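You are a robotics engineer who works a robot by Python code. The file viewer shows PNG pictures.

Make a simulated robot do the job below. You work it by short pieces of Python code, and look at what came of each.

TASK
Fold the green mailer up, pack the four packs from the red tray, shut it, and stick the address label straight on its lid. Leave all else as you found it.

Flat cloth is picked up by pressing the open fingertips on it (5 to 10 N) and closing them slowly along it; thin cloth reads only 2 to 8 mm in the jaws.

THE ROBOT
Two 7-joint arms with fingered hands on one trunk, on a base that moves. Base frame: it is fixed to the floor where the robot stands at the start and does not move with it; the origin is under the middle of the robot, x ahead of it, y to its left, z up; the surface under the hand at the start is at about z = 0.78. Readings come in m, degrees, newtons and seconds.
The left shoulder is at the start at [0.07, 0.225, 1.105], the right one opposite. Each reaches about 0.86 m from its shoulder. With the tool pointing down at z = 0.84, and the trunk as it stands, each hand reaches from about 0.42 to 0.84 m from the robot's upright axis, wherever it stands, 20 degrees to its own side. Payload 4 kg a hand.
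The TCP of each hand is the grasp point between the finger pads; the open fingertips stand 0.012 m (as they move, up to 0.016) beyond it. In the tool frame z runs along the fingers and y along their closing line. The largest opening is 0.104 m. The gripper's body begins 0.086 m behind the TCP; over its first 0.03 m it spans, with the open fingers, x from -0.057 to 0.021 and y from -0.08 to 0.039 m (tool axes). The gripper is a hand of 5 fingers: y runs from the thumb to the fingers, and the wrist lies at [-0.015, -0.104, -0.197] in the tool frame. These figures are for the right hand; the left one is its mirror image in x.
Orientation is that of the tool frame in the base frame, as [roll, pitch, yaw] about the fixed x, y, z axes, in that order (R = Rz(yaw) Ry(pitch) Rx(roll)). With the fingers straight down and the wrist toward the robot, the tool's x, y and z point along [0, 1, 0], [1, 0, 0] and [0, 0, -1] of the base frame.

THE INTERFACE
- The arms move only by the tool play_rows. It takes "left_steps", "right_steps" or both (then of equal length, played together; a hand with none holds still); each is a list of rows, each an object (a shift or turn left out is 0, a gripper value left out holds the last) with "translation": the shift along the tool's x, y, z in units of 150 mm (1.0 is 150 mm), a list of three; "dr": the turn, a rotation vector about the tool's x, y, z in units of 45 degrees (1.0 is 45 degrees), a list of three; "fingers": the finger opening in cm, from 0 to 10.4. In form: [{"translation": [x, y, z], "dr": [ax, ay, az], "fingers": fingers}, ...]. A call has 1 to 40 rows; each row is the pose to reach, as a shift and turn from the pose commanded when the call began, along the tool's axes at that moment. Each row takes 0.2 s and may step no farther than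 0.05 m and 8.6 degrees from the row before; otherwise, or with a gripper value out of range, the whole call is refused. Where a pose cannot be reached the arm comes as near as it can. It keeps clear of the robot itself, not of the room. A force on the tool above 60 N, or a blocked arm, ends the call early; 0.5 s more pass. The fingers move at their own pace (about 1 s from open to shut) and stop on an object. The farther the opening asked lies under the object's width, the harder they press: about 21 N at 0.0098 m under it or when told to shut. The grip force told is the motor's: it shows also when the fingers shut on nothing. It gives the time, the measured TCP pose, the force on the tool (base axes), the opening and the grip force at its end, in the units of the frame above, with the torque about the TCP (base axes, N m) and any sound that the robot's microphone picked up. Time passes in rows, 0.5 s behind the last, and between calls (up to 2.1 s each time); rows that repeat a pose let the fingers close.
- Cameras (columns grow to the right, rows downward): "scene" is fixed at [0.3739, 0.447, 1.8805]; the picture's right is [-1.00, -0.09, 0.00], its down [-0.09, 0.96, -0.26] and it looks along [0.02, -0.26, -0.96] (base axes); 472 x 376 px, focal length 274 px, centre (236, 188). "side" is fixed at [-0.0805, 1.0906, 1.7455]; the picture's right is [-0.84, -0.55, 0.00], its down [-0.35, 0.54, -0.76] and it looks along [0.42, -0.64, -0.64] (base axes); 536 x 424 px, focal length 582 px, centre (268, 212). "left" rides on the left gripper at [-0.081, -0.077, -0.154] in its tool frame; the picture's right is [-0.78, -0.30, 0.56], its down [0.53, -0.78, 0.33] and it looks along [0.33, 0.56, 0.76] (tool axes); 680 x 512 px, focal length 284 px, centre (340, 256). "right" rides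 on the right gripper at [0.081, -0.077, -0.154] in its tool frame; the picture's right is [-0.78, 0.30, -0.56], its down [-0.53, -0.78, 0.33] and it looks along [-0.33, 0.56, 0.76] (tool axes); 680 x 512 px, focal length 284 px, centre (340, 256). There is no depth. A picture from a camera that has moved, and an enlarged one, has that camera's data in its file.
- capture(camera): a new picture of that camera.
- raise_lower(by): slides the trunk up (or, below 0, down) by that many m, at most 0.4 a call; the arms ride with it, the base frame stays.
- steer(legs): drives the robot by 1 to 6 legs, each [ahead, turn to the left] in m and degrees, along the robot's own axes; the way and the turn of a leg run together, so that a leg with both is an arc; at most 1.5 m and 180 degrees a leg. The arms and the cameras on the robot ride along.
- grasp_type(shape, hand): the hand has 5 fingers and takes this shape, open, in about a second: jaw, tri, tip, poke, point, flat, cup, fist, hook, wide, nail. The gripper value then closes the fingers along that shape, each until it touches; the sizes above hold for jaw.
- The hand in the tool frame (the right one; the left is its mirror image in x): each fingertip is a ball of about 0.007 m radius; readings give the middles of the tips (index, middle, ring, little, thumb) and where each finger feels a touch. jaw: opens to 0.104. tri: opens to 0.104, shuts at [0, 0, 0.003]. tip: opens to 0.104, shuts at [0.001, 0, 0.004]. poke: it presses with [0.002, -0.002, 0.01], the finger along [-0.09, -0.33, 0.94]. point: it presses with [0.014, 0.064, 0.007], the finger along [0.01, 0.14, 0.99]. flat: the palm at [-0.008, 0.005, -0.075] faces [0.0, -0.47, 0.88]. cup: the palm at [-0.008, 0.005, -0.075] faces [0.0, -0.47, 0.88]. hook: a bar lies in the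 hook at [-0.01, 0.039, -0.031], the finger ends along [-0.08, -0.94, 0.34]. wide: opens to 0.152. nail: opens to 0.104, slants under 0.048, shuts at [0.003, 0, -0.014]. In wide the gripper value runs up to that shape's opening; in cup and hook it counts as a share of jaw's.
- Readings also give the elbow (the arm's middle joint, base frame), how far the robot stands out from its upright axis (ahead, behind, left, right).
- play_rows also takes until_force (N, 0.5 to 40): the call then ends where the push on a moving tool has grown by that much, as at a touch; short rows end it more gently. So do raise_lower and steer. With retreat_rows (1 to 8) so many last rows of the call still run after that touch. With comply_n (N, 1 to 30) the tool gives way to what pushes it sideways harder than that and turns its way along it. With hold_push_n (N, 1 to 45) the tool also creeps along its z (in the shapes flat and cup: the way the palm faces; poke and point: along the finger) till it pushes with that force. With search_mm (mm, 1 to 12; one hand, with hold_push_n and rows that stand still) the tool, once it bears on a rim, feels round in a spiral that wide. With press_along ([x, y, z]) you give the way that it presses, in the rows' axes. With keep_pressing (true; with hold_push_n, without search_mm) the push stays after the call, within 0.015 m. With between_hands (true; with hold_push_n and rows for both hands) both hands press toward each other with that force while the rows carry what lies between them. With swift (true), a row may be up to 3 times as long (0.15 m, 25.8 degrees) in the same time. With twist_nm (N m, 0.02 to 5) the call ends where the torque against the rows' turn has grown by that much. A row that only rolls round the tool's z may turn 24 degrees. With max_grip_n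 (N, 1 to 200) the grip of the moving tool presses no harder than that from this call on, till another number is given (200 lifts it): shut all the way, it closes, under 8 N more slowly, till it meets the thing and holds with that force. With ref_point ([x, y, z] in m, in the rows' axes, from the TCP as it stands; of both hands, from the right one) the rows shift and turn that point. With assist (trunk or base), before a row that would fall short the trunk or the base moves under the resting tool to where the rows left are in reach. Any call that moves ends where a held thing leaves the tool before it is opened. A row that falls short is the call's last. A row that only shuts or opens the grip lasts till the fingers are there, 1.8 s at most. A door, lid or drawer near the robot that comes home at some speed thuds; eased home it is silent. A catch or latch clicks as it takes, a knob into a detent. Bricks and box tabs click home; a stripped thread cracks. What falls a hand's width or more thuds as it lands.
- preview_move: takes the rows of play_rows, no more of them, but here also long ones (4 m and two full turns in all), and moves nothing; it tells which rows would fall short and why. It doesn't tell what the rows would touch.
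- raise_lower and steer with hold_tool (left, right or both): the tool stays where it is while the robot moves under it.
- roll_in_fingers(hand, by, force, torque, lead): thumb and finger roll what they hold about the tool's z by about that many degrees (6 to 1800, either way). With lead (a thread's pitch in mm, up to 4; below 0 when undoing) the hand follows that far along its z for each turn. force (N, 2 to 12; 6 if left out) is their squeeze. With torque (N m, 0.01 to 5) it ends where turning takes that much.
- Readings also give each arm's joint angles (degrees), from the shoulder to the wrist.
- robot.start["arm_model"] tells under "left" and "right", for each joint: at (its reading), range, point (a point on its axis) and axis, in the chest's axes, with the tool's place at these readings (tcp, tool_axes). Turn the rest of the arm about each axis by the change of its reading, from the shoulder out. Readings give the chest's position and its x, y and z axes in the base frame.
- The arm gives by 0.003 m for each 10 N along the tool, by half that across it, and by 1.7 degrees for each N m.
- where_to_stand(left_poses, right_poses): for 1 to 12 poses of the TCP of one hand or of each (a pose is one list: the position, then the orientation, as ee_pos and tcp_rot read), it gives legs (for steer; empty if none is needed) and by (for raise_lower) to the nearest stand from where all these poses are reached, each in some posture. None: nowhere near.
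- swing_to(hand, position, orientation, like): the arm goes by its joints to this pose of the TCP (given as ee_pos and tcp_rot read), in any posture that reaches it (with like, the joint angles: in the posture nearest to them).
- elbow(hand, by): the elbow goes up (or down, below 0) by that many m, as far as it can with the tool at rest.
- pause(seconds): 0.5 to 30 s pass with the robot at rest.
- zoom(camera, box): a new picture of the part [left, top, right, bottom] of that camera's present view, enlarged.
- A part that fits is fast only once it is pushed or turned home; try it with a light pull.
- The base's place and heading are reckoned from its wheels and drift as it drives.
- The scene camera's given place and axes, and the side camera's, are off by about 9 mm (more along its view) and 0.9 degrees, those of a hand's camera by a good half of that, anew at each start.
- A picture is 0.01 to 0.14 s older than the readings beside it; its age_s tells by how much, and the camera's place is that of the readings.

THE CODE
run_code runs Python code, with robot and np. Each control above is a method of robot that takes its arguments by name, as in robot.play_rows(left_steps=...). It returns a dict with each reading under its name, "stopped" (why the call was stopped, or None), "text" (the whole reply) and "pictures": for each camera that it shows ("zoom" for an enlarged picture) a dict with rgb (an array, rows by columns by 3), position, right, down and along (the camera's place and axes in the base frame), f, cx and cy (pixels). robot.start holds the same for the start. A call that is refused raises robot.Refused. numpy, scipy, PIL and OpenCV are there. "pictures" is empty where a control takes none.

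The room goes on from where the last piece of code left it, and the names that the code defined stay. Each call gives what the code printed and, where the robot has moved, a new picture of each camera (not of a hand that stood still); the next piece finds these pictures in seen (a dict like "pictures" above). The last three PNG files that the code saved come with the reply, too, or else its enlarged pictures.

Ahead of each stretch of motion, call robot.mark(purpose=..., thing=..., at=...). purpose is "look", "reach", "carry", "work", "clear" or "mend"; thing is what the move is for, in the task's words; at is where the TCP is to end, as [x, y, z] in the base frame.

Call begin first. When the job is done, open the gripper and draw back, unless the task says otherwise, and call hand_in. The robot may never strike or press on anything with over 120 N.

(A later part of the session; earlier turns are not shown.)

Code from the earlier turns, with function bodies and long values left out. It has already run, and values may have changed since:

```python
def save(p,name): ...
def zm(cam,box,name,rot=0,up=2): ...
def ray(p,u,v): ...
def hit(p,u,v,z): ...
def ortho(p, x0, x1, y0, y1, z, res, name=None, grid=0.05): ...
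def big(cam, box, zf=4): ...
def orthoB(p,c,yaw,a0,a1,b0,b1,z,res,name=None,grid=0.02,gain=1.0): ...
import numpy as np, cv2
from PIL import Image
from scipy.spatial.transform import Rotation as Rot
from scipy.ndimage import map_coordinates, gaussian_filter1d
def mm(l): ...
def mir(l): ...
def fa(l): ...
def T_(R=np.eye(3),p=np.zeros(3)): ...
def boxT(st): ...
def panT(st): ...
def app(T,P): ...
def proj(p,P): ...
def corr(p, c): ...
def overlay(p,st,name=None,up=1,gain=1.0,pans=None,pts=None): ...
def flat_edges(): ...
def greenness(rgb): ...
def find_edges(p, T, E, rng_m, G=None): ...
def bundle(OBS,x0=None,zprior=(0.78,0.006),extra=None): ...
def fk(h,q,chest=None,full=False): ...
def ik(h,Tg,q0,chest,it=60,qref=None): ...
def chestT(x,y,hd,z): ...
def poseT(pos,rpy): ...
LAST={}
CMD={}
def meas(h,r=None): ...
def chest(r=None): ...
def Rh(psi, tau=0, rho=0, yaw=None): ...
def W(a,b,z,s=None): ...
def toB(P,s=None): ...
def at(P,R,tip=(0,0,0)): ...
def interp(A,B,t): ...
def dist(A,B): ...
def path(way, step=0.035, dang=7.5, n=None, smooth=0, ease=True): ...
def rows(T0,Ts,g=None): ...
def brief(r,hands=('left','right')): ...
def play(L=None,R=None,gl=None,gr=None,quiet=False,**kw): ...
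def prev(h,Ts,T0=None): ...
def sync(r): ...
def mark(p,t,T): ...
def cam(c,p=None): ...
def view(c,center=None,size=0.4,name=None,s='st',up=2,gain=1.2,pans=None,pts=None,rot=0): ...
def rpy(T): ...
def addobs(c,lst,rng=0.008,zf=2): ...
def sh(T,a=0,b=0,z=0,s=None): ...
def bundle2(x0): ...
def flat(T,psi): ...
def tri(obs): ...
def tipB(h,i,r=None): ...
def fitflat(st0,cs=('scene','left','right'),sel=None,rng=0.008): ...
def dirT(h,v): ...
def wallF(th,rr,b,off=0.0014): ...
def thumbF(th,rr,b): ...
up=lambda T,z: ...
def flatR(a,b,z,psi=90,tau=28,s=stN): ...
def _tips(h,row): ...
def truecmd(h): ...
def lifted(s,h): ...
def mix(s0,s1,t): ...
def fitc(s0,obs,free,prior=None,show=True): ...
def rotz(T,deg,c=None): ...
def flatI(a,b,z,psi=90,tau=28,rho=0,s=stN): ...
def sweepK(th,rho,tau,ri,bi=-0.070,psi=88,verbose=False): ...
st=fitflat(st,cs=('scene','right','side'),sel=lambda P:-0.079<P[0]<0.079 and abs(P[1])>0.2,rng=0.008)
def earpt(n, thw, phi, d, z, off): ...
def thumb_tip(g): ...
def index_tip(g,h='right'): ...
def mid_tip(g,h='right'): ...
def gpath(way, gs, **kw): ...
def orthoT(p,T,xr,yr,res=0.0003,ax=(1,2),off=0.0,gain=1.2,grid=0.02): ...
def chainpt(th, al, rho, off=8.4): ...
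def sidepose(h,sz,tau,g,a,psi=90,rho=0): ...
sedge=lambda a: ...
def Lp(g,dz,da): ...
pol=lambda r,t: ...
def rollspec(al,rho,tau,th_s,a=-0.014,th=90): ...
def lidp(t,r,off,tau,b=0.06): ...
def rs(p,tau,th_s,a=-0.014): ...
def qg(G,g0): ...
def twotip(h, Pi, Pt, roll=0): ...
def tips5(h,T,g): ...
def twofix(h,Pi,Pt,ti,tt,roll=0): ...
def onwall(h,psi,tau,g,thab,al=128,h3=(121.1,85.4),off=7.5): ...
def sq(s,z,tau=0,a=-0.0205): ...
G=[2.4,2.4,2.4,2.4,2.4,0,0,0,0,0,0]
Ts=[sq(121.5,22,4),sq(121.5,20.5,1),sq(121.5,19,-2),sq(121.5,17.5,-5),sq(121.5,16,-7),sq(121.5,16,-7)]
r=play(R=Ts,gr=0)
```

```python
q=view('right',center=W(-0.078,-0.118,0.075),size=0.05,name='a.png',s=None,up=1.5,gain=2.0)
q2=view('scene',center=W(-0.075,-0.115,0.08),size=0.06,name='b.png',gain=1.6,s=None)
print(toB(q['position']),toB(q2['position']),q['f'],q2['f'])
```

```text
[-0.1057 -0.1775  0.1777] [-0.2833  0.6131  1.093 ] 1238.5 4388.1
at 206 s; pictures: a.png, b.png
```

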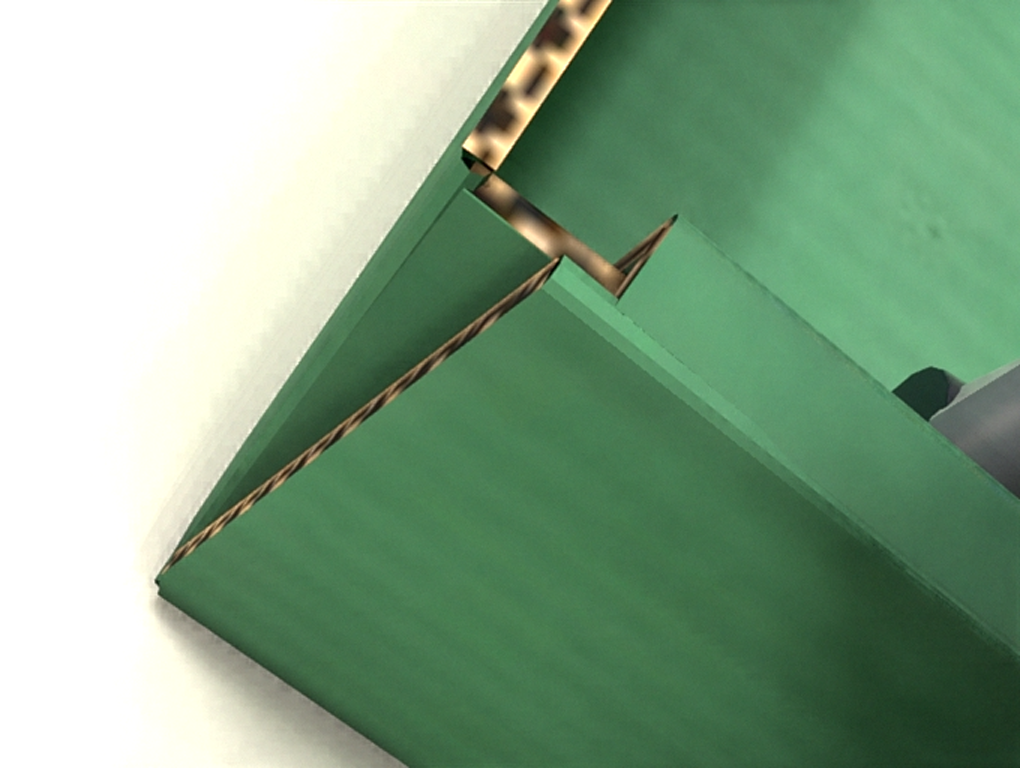

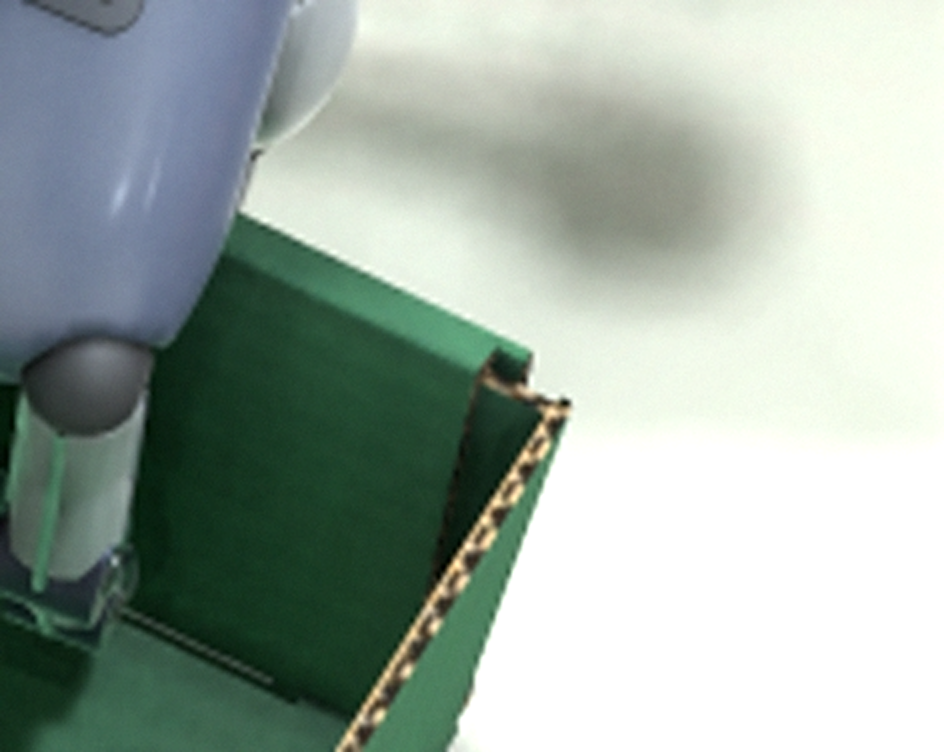

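```python
mark('work','green mailer, right tabs',CMD['right'])
r=play(R=[CMD['right']]*5,hold_push_n=28,press_along=dirT('right',(0,0,-1)))
view('scene',center=W(-0.04,-0.112,0.0),size=0.1,name='a.png',gain=2.8,s=None); view('side',center=W(0.04,-0.115,0.01),size=0.14,name='b.png',up=1.5,gain=3,s=None); view('left',center=W(-0.05,-0.113,0.0),size=0.07,name='c.png',up=1.5,gain=3,s=None);
print([tipB('right',i).tolist() for i in range(5)])
```

```text
t=206.8 stopped=None
 l B=[ 56.8  61.6 292. ] F_B=[ 1.1 -3.8 -0.9] gap=0.0073 gf=21.5 q=[114, 27, -106, 110, 71, -64, 75] err=2.3mm 0.4deg
 r B=[ -20.1 -120.2   14.6] F_B=[-3.5  0.5 25.7] gap=0.0125 gf=21.5 q=[26, 34, -34, 97, 69, -83, -58] err=0.0mm 0.0deg
  | left_mean force: [-0.12, -3.37, 0.23]
  | left_touch: [[-0.0058, 0.0104, 0.0041], [0.0087, 0.0059, 0.0046], [0.0259, 0.0023, 0.0012], -, [-0.0006, 0.0052, -0.0016]]
  | right_mean force: [-1.0, 1.65, 19.2]
  | right_touch: [[0.0075, 0.0087, 0.0062], [-0.0112, 0.0058, 0.0032], -, -, [-0.0009, -0.0027, 0.0006]]
  | right joints allow a turn about the tool's z of: [150.0, -150.0]
  | stops so far: 1, the hardest at 61 N
[[-25.9, -109.2, 10.5], [-10.4, -109.8, 10.8], [6.7, -108.3, 15.1], [22.4, -105.6, 26.8], [-20.5, -128.0, 14.1]]
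at 207 s; pictures: scene, right, side, a.png, b.png, c.png
```

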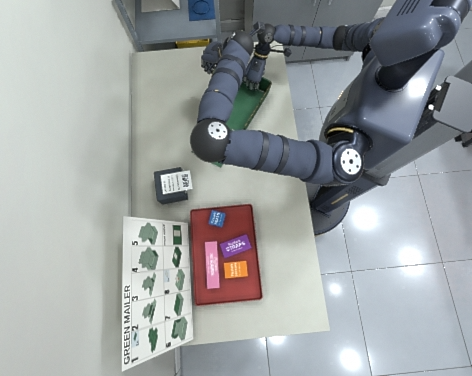

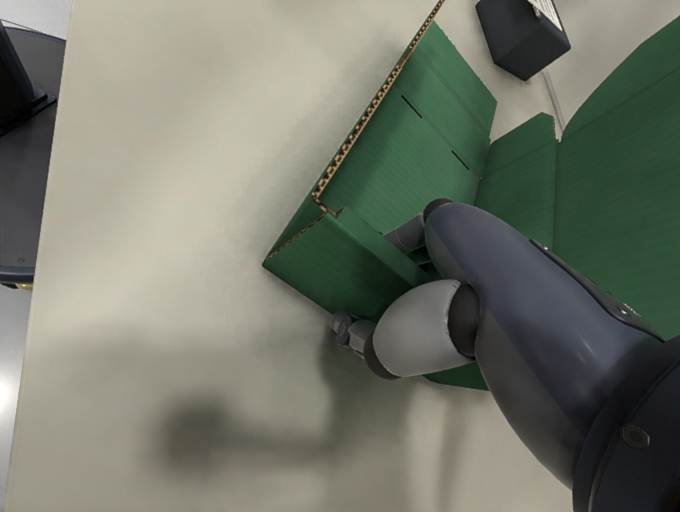

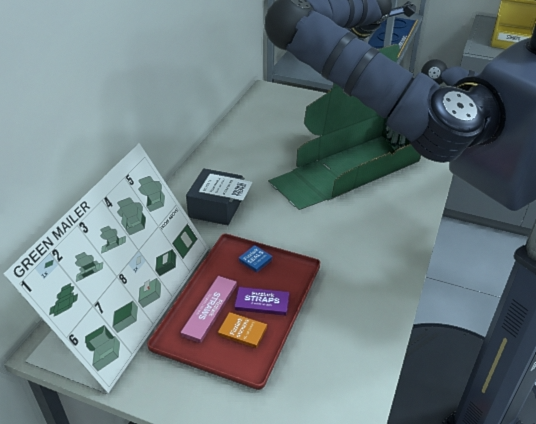

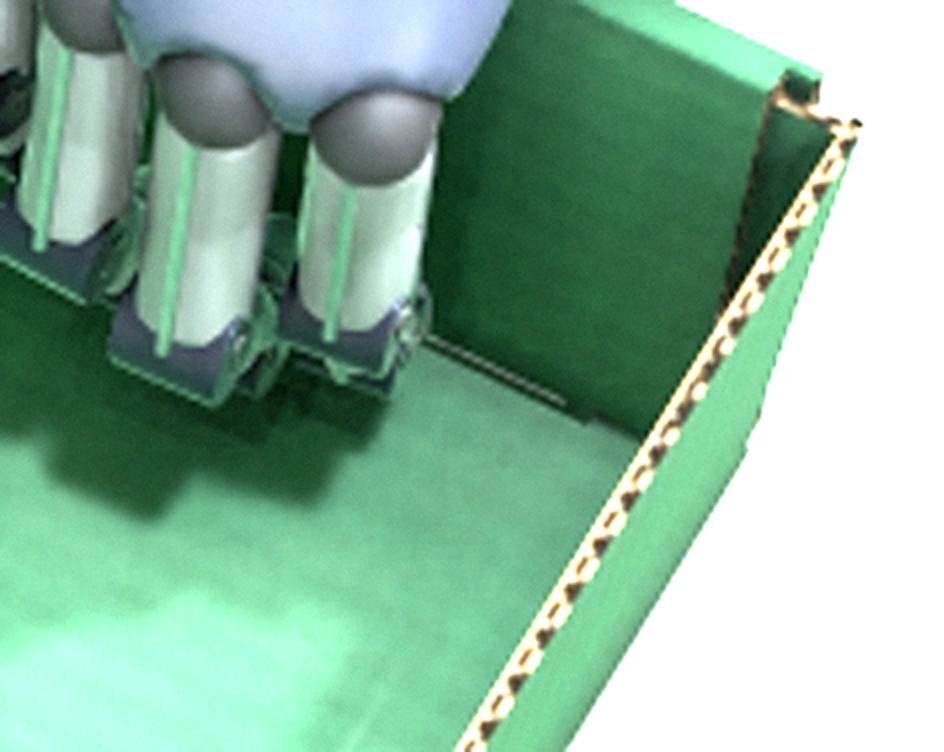

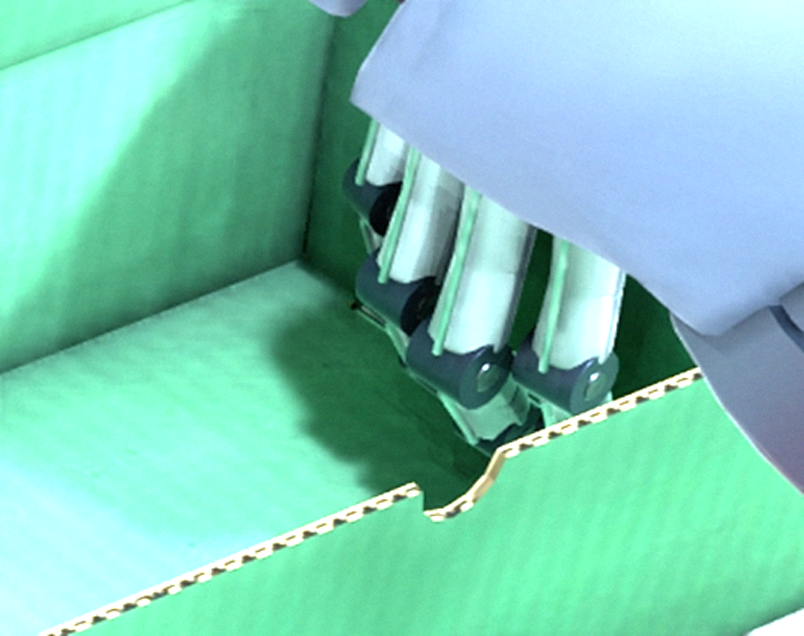

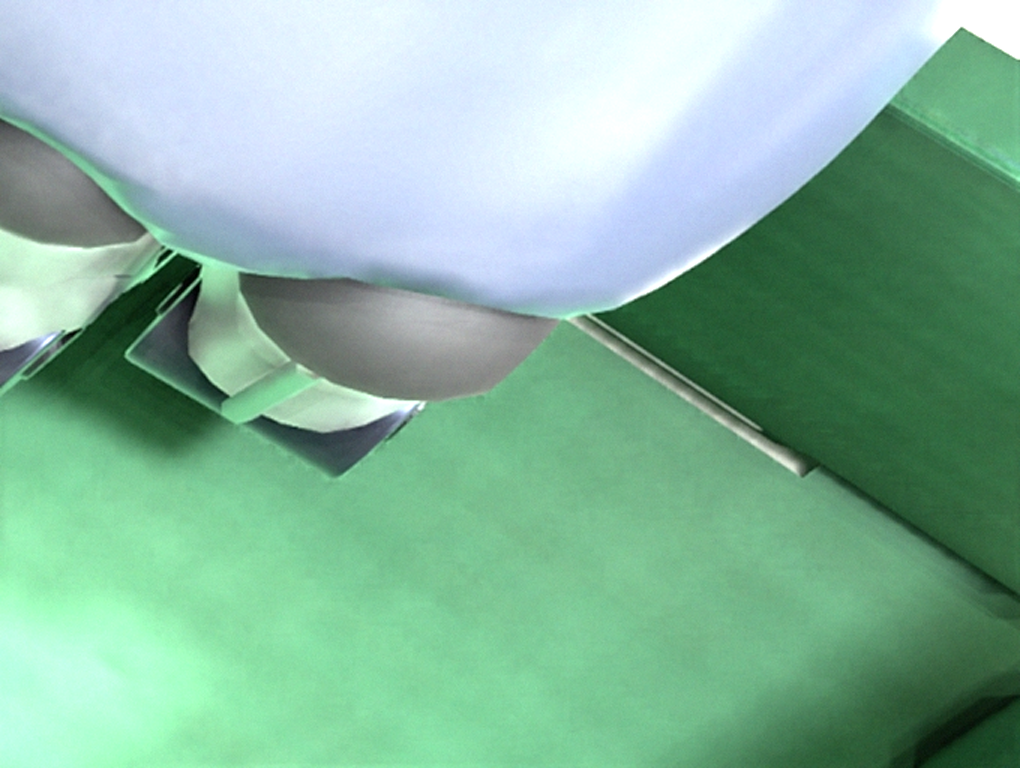

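```python
p3=view('left',center=W(0,0.1,0),size=0.45,name='a.png',up=1.5,gain=1.6)
p1=view('scene',center=W(0,0.05,0),size=0.5,name='b.png',gain=1.3)
p4=cam('right'); overlay(p4,st,'c.png',up=1.5,gain=1.6);
```

```text
at 207 s; pictures: a.png, b.png, c.png
```

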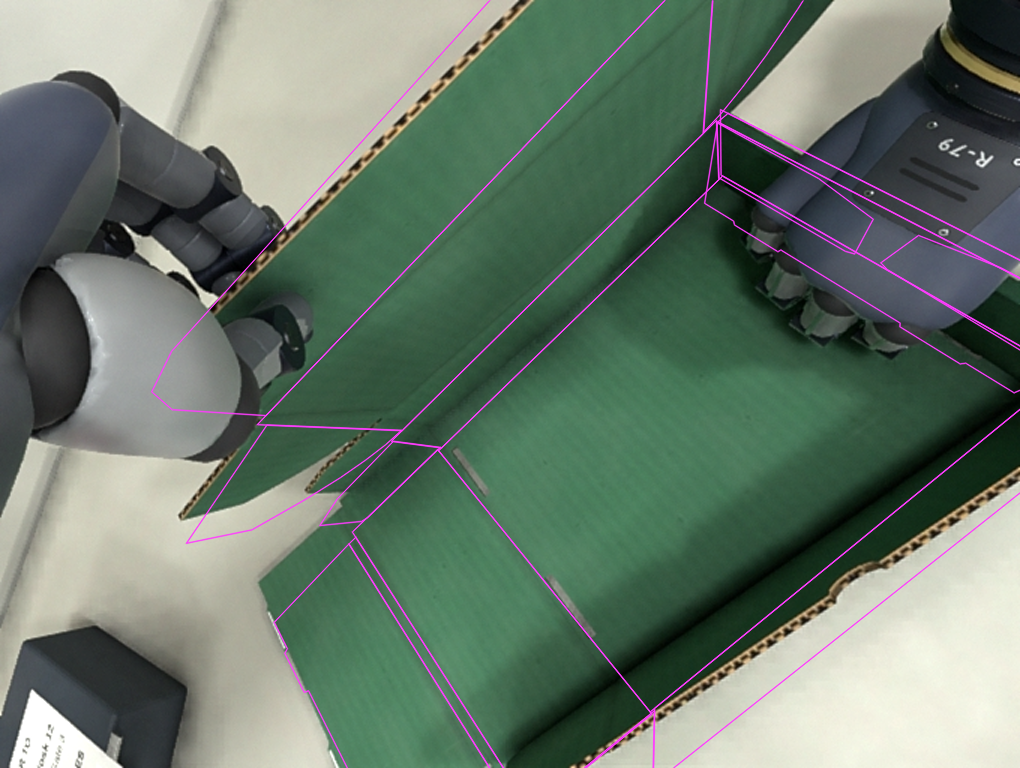

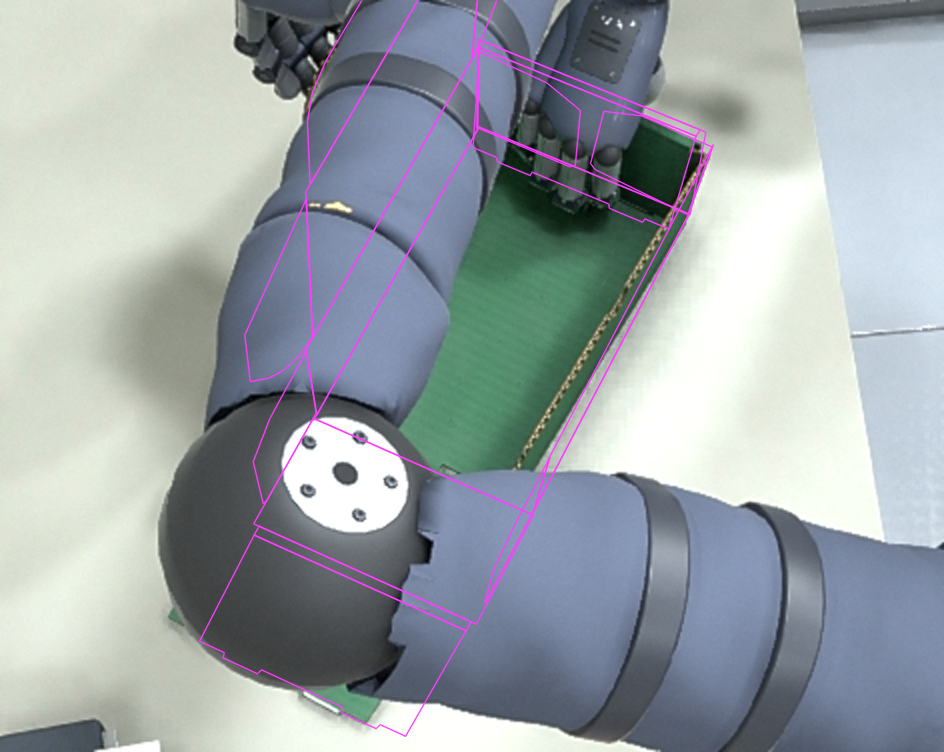

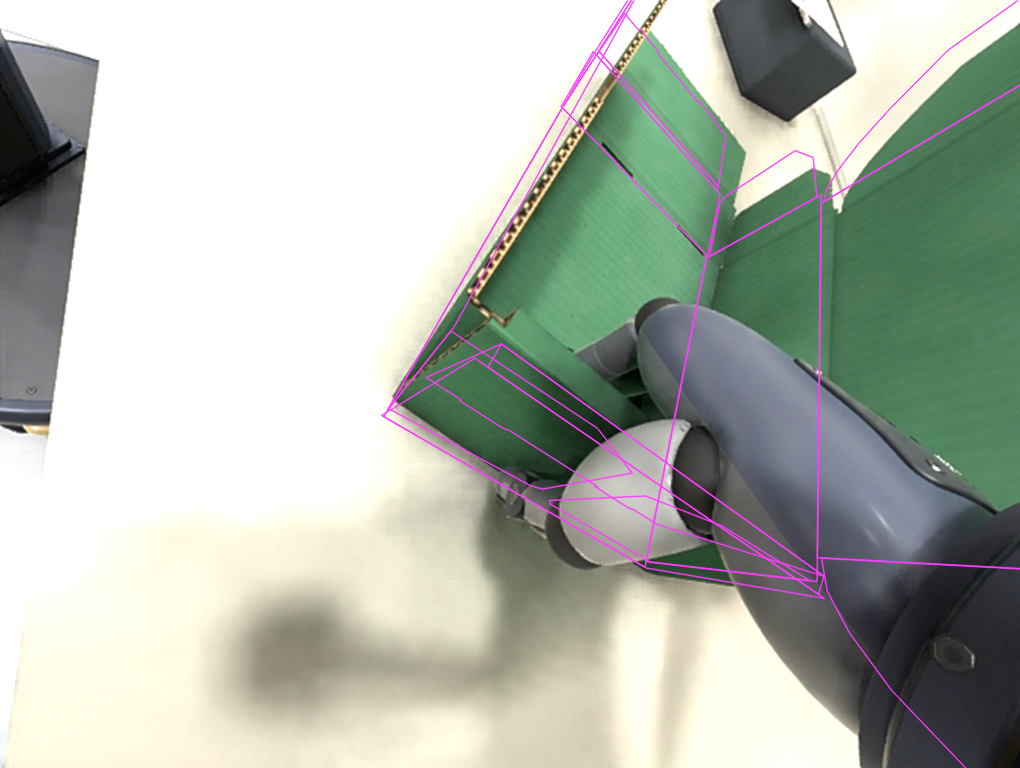

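```python
p4['up']=1.5
obs=[(p3,259,581,'iL',(74,298)),(p3,341,506,'oL',(81,210)),(p3,181,518,'dL',(285,188)),(p3,306,491,'eKL',(145,197)),(p1,169,617,'iL',(74,298)),(p1,368,725,'iL',(-74,298)),(p4,745,153,'iL',(74,298)),(p4,395,397,'base',(-81,-125,0)),(p4,490,321,'oR',(-81,-210,0)),(p4,472,295,'F',(-163.5,-122)),(p1,707,152,'F',(-163.5,-122)),(p3,722,113,'oR',(81,-210,0)),(p4,815,169,'eKL',(145,197))]
s2=fitc(dict(st,sR=85,iR=95,oR=90),obs,['x','y','yaw','roll','oR','F','K','lid'],prior={'x':0.01,'y':0.01,'yaw':5,'roll':1})
st.update(s2)
B=boxT(st)
q=view('left',center=W(0.04,0.295,0),size=0.06,s=None); a=orthoT(q,B,(0.02,0.07),(0.28,0.31),ax=(0,1),off=0.0027,res=0.00006,gain=1.6,grid=0.005)
q=view('left',center=W(-0.04,0.118,0),size=0.06,s=None); b=orthoT(q,B,(-0.065,-0.015),(0.105,0.135),ax=(0,1),off=0.0027,res=0.00006,gain=2.2,grid=0.005)
q=view('left',center=W(-0.05,-0.116,0),size=0.05,s=None); c=orthoT(q,B,(-0.075,-0.025),(-0.13,-0.10),ax=(0,1),off=0.0027,res=0.00006,gain=3,grid=0.005)
print(toB(q['position']))
for n,im in zip('abc',(a,b,c)): Image.fromarray(im).save(n+'.png')
```

```text
{'x': (0.4305, 0.0008), 'y': (-0.2184, 0.0007), 'yaw': (-23.8, 0.2), 'roll': (0.7, 0.2), 'oR': (93.2, 1.0), 'F': (86.0, 1.2), 'K': (89.1, 1.4), 'lid': (10.3, 2.3)} res mm [3.6 2.2 1.2 0.7 1.6 1.5 1.5 4.5 1.2 4.8 0.5 0.7 2.5]
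[-0.0452  0.0128  0.4429]
at 207 s; pictures: a.png, b.png, c.png
```

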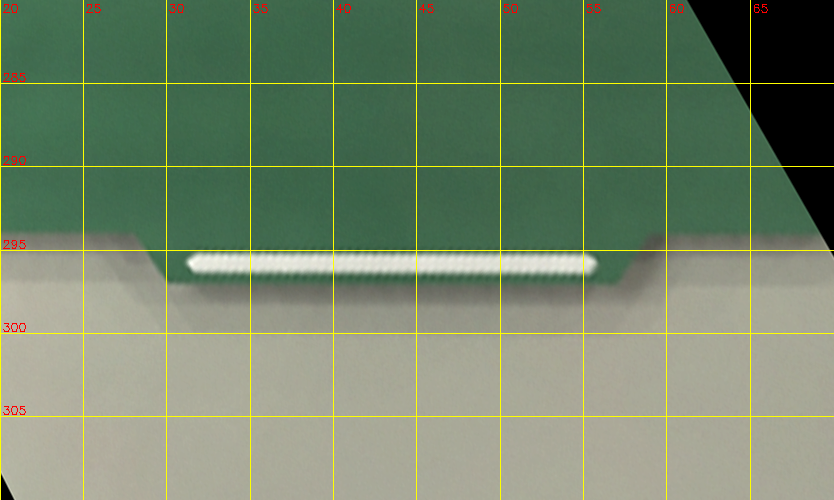

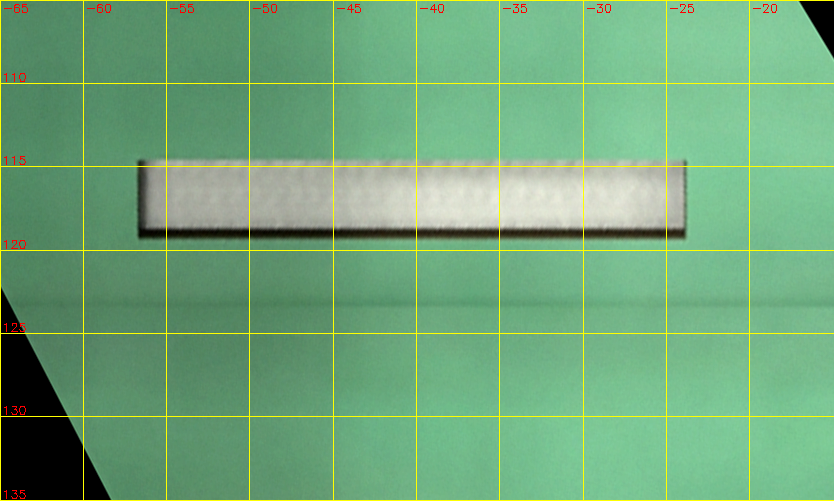

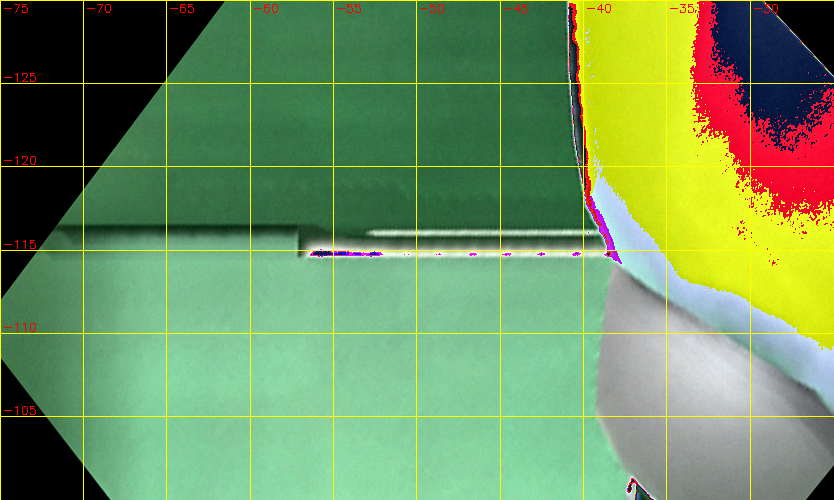

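```python
st['roll']=0
CMD['right']=truecmd('right'); print(toB(CMD['right'][:3,3]),toB(meas('right')[:3,3]),np.degrees(Rot.from_matrix(Rh(90).T@CMD['right'][:3,:3]).as_rotvec()))
print([tipB('right',i).tolist() for i in range(5)])
Pm=toB(meas('right')[:3,3])
def sq2(z,tau,ds=0): return at(W(Pm[0],Pm[1]-ds/1000,z/1000),Rh(91.5,tau))
Ts=[sq2(9,-5),sq2(13,-1),sq2(14,3),sq2(14,8,0.5)]
mark('work','green mailer, right tabs',Ts[-1])
r=play(R=Ts,gr=0,max_grip_n=7)
r=play(R=[CMD['right']]*5,hold_push_n=30,press_along=dirT('right',(0,0,-1)))
view('scene',center=W(-0.04,-0.112,0.0),size=0.1,name='a.png',gain=2.8,s=None); view('right',center=W(0.0,-0.12,0.085),size=0.12,name='b.png',up=1.5,gain=2,s=None); view('left',center=W(-0.05,-0.113,0.0),size=0.07,name='c.png',up=1.5,gain=2.6,s=None);
print([tipB('right',i).tolist() for i in range(5)],boxT(st)[:3,:3].T@np.array(LAST['r']['right_ft_torque']))
```

```text
[-0.0188 -0.1247  0.0007] [-0.0185 -0.1233  0.0146] [ 6.9857 -0.2106 -3.5897]
[[-25.0, -112.7, 10.5], [-9.5, -112.4, 10.8], [7.4, -109.8, 15.1], [22.9, -106.1, 26.8], [-18.5, -131.2, 14.1]]
t=208.1 stopped=None
 l B=[ 48.9  63.2 292.6] F_B=[ 0.7 -2.4  0.8] gap=0.0074 gf=21.0 q=[114, 27, -106, 110, 71, -64, 75] err=2.0mm 0.3deg
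 r B=[ -19.1 -123.4   15.5] F_B=[0.6 2.8 1.6] gap=0.0132 gf=7.1 q=[21, 36, -27, 94, 82, -78, -68] err=1.7mm 0.6deg
  | left_touch: [[-0.0058, 0.0101, 0.0034], [0.0088, 0.0059, 0.0045], -, -, [-0.0005, 0.0046, -0.0023]]
  | right_touch: [[0.0051, 0.0083, 0.0033], [-0.0102, 0.0065, 0.0025], -, [-0.049, 0.0164, -0.0692], [-0.0002, -0.0024, 0.0016]]
  | right joints allow a turn about the tool's z of: [150.0, -140.0]
  | stops so far: 1, the hardest at 61 N
t=209.3 stopped=None
 l B=[ 46.7  63.5 292.7] F_B=[ 0.3 -5.  -1. ] gap=0.0073 gf=20.3 q=[114, 27, -106, 110, 71, -64, 75] err=2.4mm 0.5deg
 r B=[ -17.4 -121.5   12.3] F_B=[-2.8 -0.1 31.1] gap=0.0136 gf=6.6 q=[21, 35, -27, 92, 82, -78, -69] err=0.0mm 0.0deg
  | left_mean force: [-0.74, -3.93, -0.63]
  | left_touch: [[-0.0051, 0.0099, 0.004], [0.01, 0.0064, 0.0055], [0.0247, 0.0017, 0.0009], -, [0.0003, 0.0047, -0.0023]]
  | right_mean force: [-0.86, 2.11, 19.12]
  | right_touch: [[0.0087, 0.0106, 0.009], [-0.0097, 0.0072, 0.0017], -, [-0.0478, 0.0161, -0.0709], [0.002, -0.0069, 0.0059]]
  | right joints allow a turn about the tool's z of: [140.0, -140.0]
  | stops so far: 1, the hardest at 61 N
[[-23.3, -109.2, 10.4], [-8.1, -107.7, 11.3], [8.6, -108.6, 14.3], [24.0, -105.5, 27.6], [-17.5, -129.0, 9.9]] [-0.1308  0.0735  0.27  ]
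at 209 s; pictures: scene, right, side, a.png, b.png, c.png
```

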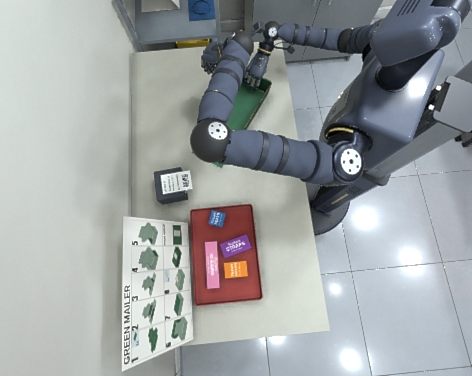

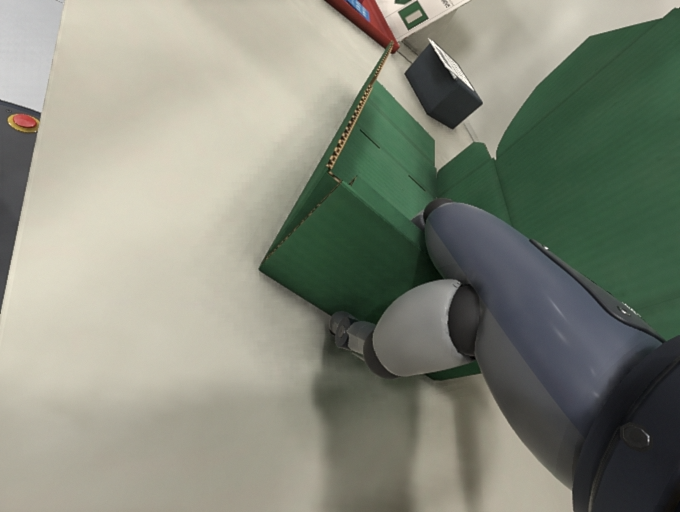

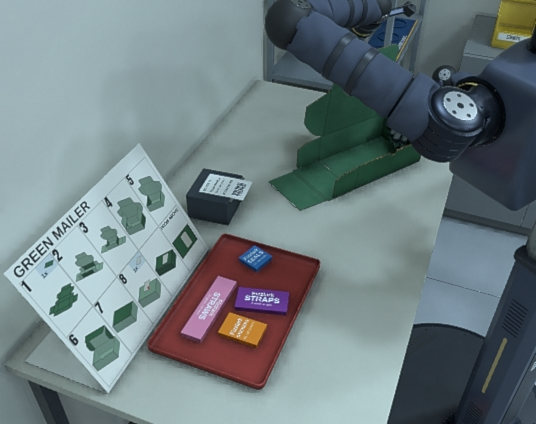

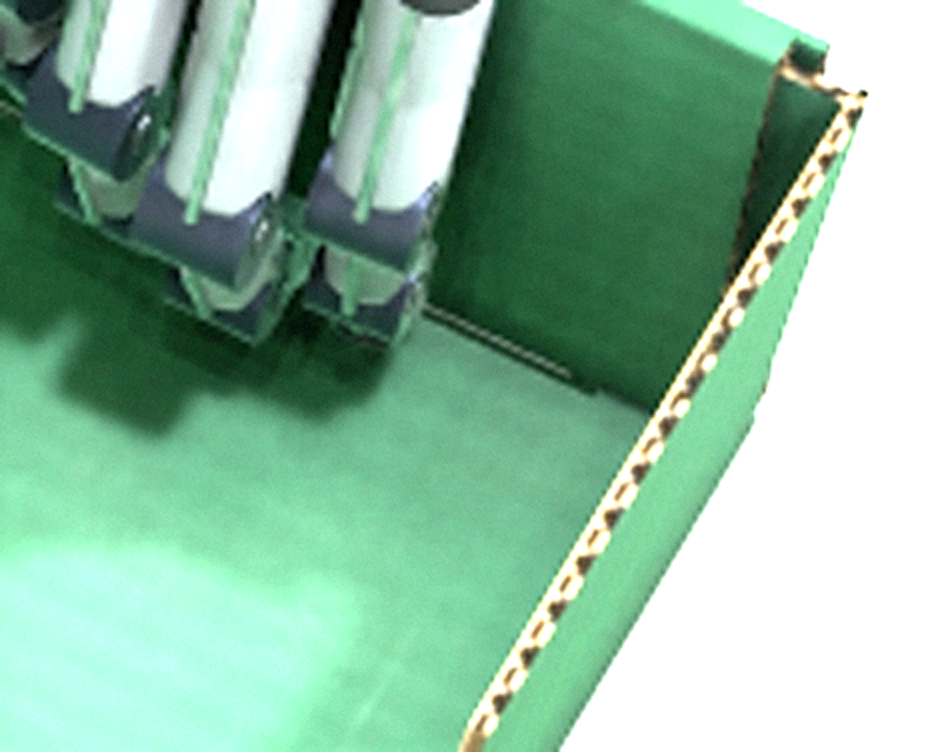

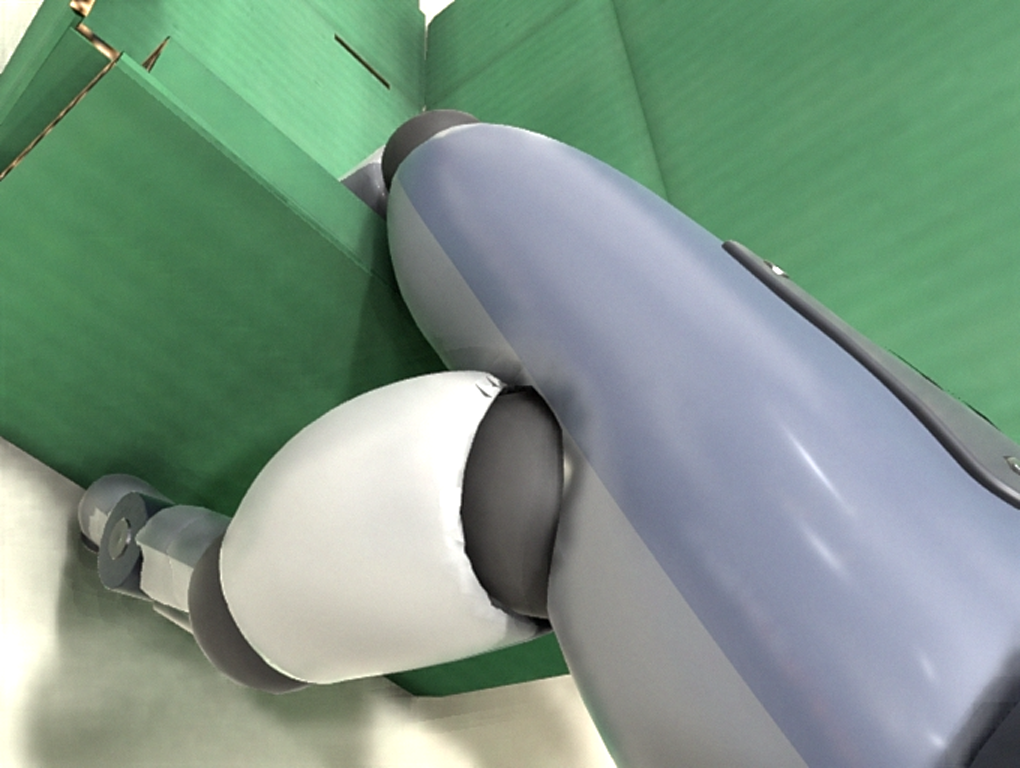

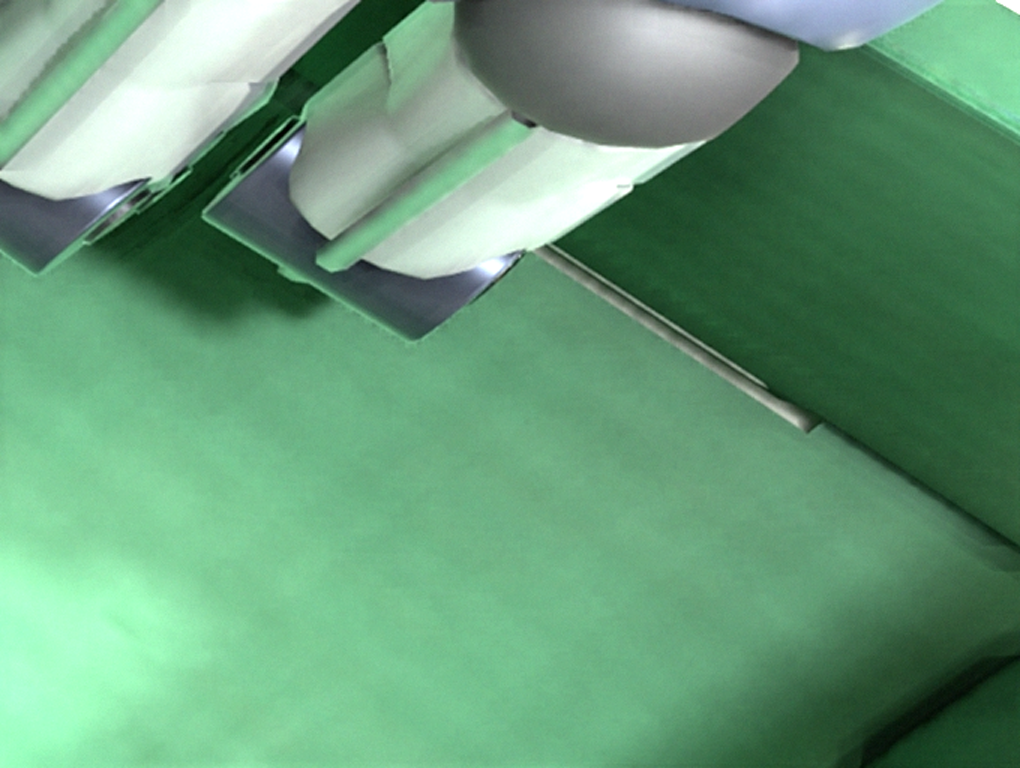

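```python
def prof(c,a0,a1,size,sg=-1,srange=(0.108,0.126)):
    q=view(c,center=W((a0+a1)/2,sg*0.116,0.003),size=size,s=None)
    ss=np.arange(*srange,0.0001); aa=np.linspace(a0,a1,30); S,A=np.meshgrid(ss,aa)
    uv=proj(q,app(boxT(st),np.c_[A.ravel(),sg*S.ravel(),np.full(S.size,0.0027)]))-0.5
    I=np.stack([map_coordinates(q['rgb'][...,k].astype(float),[uv[:,1],uv[:,0]],order=1).reshape(S.shape).mean(0) for k in range(3)],1)
    cp=toB(q['position']); return ss*1000,I,abs(cp[1]-sg*0.116)/cp[2],q
import PIL.ImageDraw as D
im=Image.new('RGB',(1000,900),'white'); d=D.Draw(im)
for k,(c,a0,a1,sz) in enumerate([('left',-0.051,-0.044,0.05),('scene',-0.051,-0.042,0.08),('side',0.046,0.054,0.08),('scene',0.046,0.054,0.08)]):
    s,I,tn,q=prof(c,a0,a1,sz); y0=220*(k+1)
    for j,col in enumerate(('red','green','blue')): d.line([((v-108)*54+10,y0-i*200/I.max()) for v,i in zip(s,I[:,j])],fill=col)
    for v in range(108,127): d.line([((v-108)*54+10,y0),((v-108)*54+10,y0-200)],fill=(220,220,220)); d.text(((v-108)*54+12,y0),str(v),fill='black')
    d.text((800,y0-190),'%s a=%.3f tan=%.2f'%(c,a0,tn),fill='black')
    if c=='side': overlay(q,None,'b.png',up=1.5,gain=3.0)
im.save('a.png')
```

```text
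at 209 s; pictures: b.png, a.png
```

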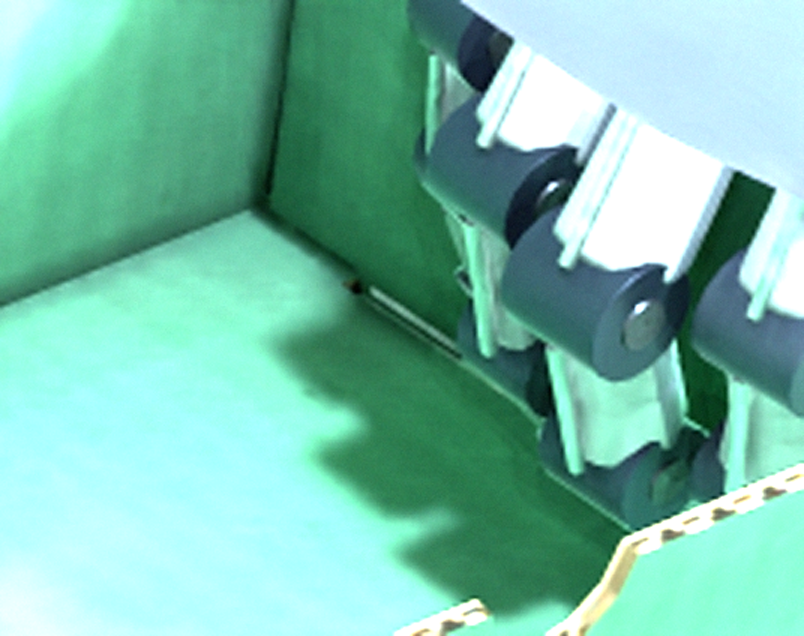

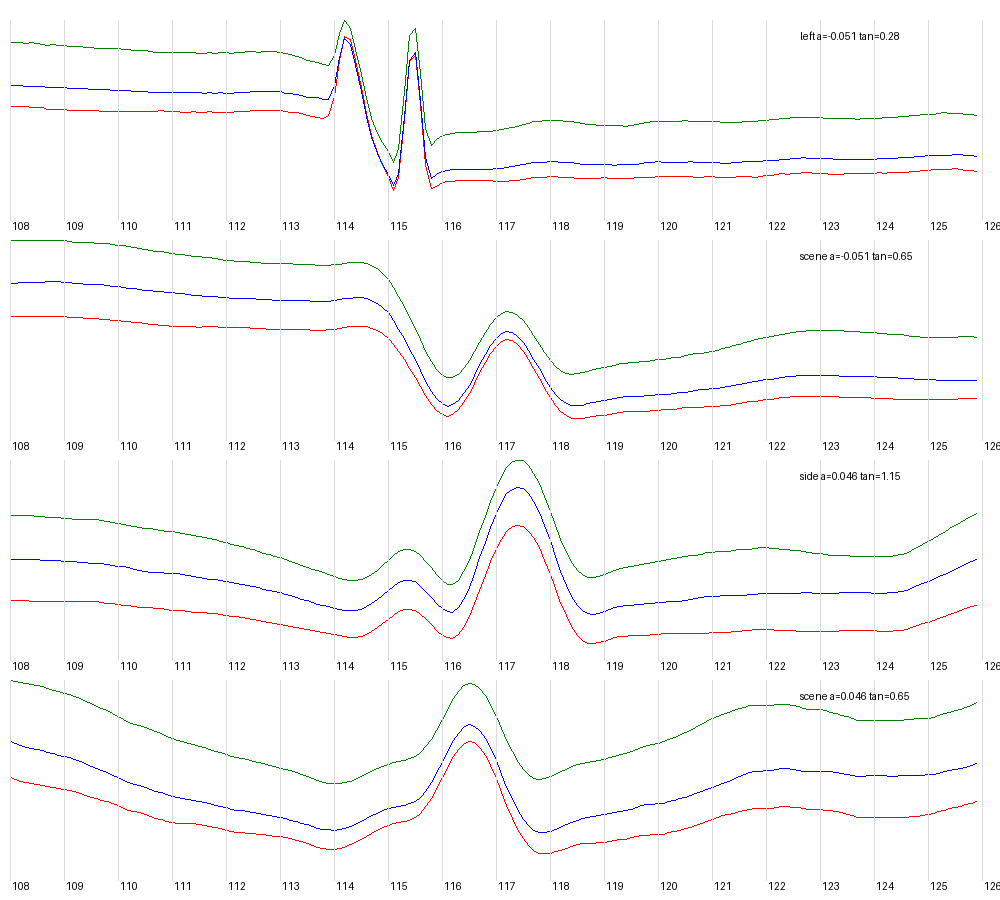

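```python
Tc=truecmd('right'); Tm=meas('right'); CMD['right']=Tc
print(toB(Tc[:3,3]),toB(Tm[:3,3]),np.degrees(Rot.from_matrix(Rh(90).T@Tc[:3,:3]).as_rotvec()))
def rot_about(T,axis,deg,P):
    R=Rot.from_rotvec(np.array(axis,float)/np.linalg.norm(axis)*np.radians(deg)).as_matrix(); return T_(R@T[:3,:3],P+R@(T[:3,3]-P))
Bx=boxT(st)[:3,:3]
def rock(t):
    T=rot_about(Tc,Bx[:,0],-4*t,Tc[:3,3])
    return rot_about(T,Bx[:,1],10*t,app(T,[-0.048,0.01,-0.073]))
Ts=[rock(t) for t in (0.15,0.35,0.55,0.75,0.9,1,1,1)]
print(np.degrees(Rot.from_matrix(Rh(90).T@Ts[-1][:3,:3]).as_rotvec()),toB(Ts[-1][:3,3]),toB(app(Ts[-1],[-0.048,0.01,-0.073])),toB(app(Tc,[-0.048,0.01,-0.073])))
```

```text
[-0.0185 -0.124  -0.004 ] [-0.0174 -0.1215  0.0123] [-8.001   0.1082 -1.5035]
[-4.122  10.1559 -1.145 ] [-0.0306 -0.124   0.0054] [ 0.0294 -0.1179  0.0694] [ 0.0294 -0.123   0.0697]
at 209 s; pictures: scene, side
```

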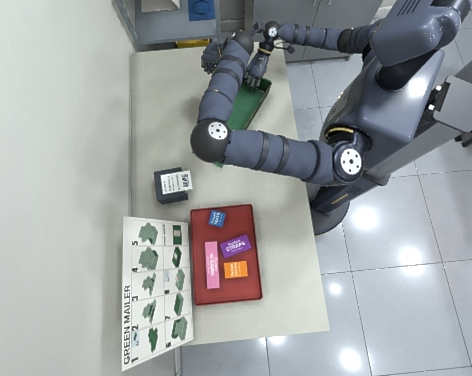

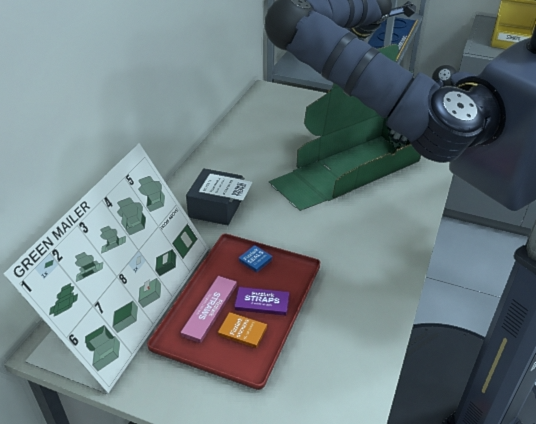

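```python
print(toB(CMD['left'][:3,3]))
Lg=rotz(sh(CMD['left'],0.018,-0.001,0),8); L=path([CMD['left'],Lg],n=6)
mark('work','green mailer, right tabs',Ts[-1])
r=play(L=L,R=Ts,gr=0,max_grip_n=6)
view('scene',center=W(-0.04,-0.112,0.0),size=0.1,name='a.png',gain=2.8,s=None); view('side',center=W(0.05,-0.116,0.003),size=0.08,name='b.png',up=1.5,gain=3,s=None); view('left',center=W(-0.05,-0.113,0.0),size=0.07,name='c.png',up=1.5,gain=2.6,s=None);
print([tipB('right',i).tolist() for i in range(5)],boxT(st)[:3,:3].T@np.array(LAST['r']['right_ft_torque']))
```

```text
[0.0483 0.0646 0.2914]
t=211.2 stopped=None
 l B=[ 65.   63.7 293.1] F_B=[ 0.6 -0.8  1.3] gap=0.0074 gf=6.0 q=[113, 23, -106, 105, 71, -68, 81] err=2.2mm 0.3deg
 r B=[ -26.2 -123.6   17.1] F_B=[ 0.9 -0.9 18.8] gap=0.0125 gf=6.0 q=[24, 34, -29, 90, 82, -83, -62] err=0.0mm 0.0deg
  | left_mean force: [-0.24, -1.39, 1.34]
  | left_touch: [[-0.0073, 0.0046, 0.0037], -, [0.0271, 0.0013, 0.0004], -, [0.0007, 0.0012, 0.0009]]
  | right_mean force: [0.75, -1.74, 19.37]
  | right_touch: [[0.0054, 0.0083, 0.0032], [-0.0106, 0.0067, 0.0025], [-0.0267, 0.008, -0.0005], [-0.0487, 0.0141, -0.0754], [-0.0004, -0.0024, 0.0022]]
  | left joints allow a turn about the tool's z of: [170.0, -140.0]
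  | right joints allow a turn about the tool's z of: [150.0, -130.0]
  | stops so far: 1, the hardest at 61 N
[[-32.3, -110.5, 15.3], [-15.3, -108.7, 14.1], [-0.1, -110.8, 14.8], [17.8, -107.3, 25.9], [-24.8, -131.1, 15.3]] [ 0.434  -1.3059 -0.19  ]
at 211 s; pictures: scene, right, left, side, a.png, b.png, c.png
```

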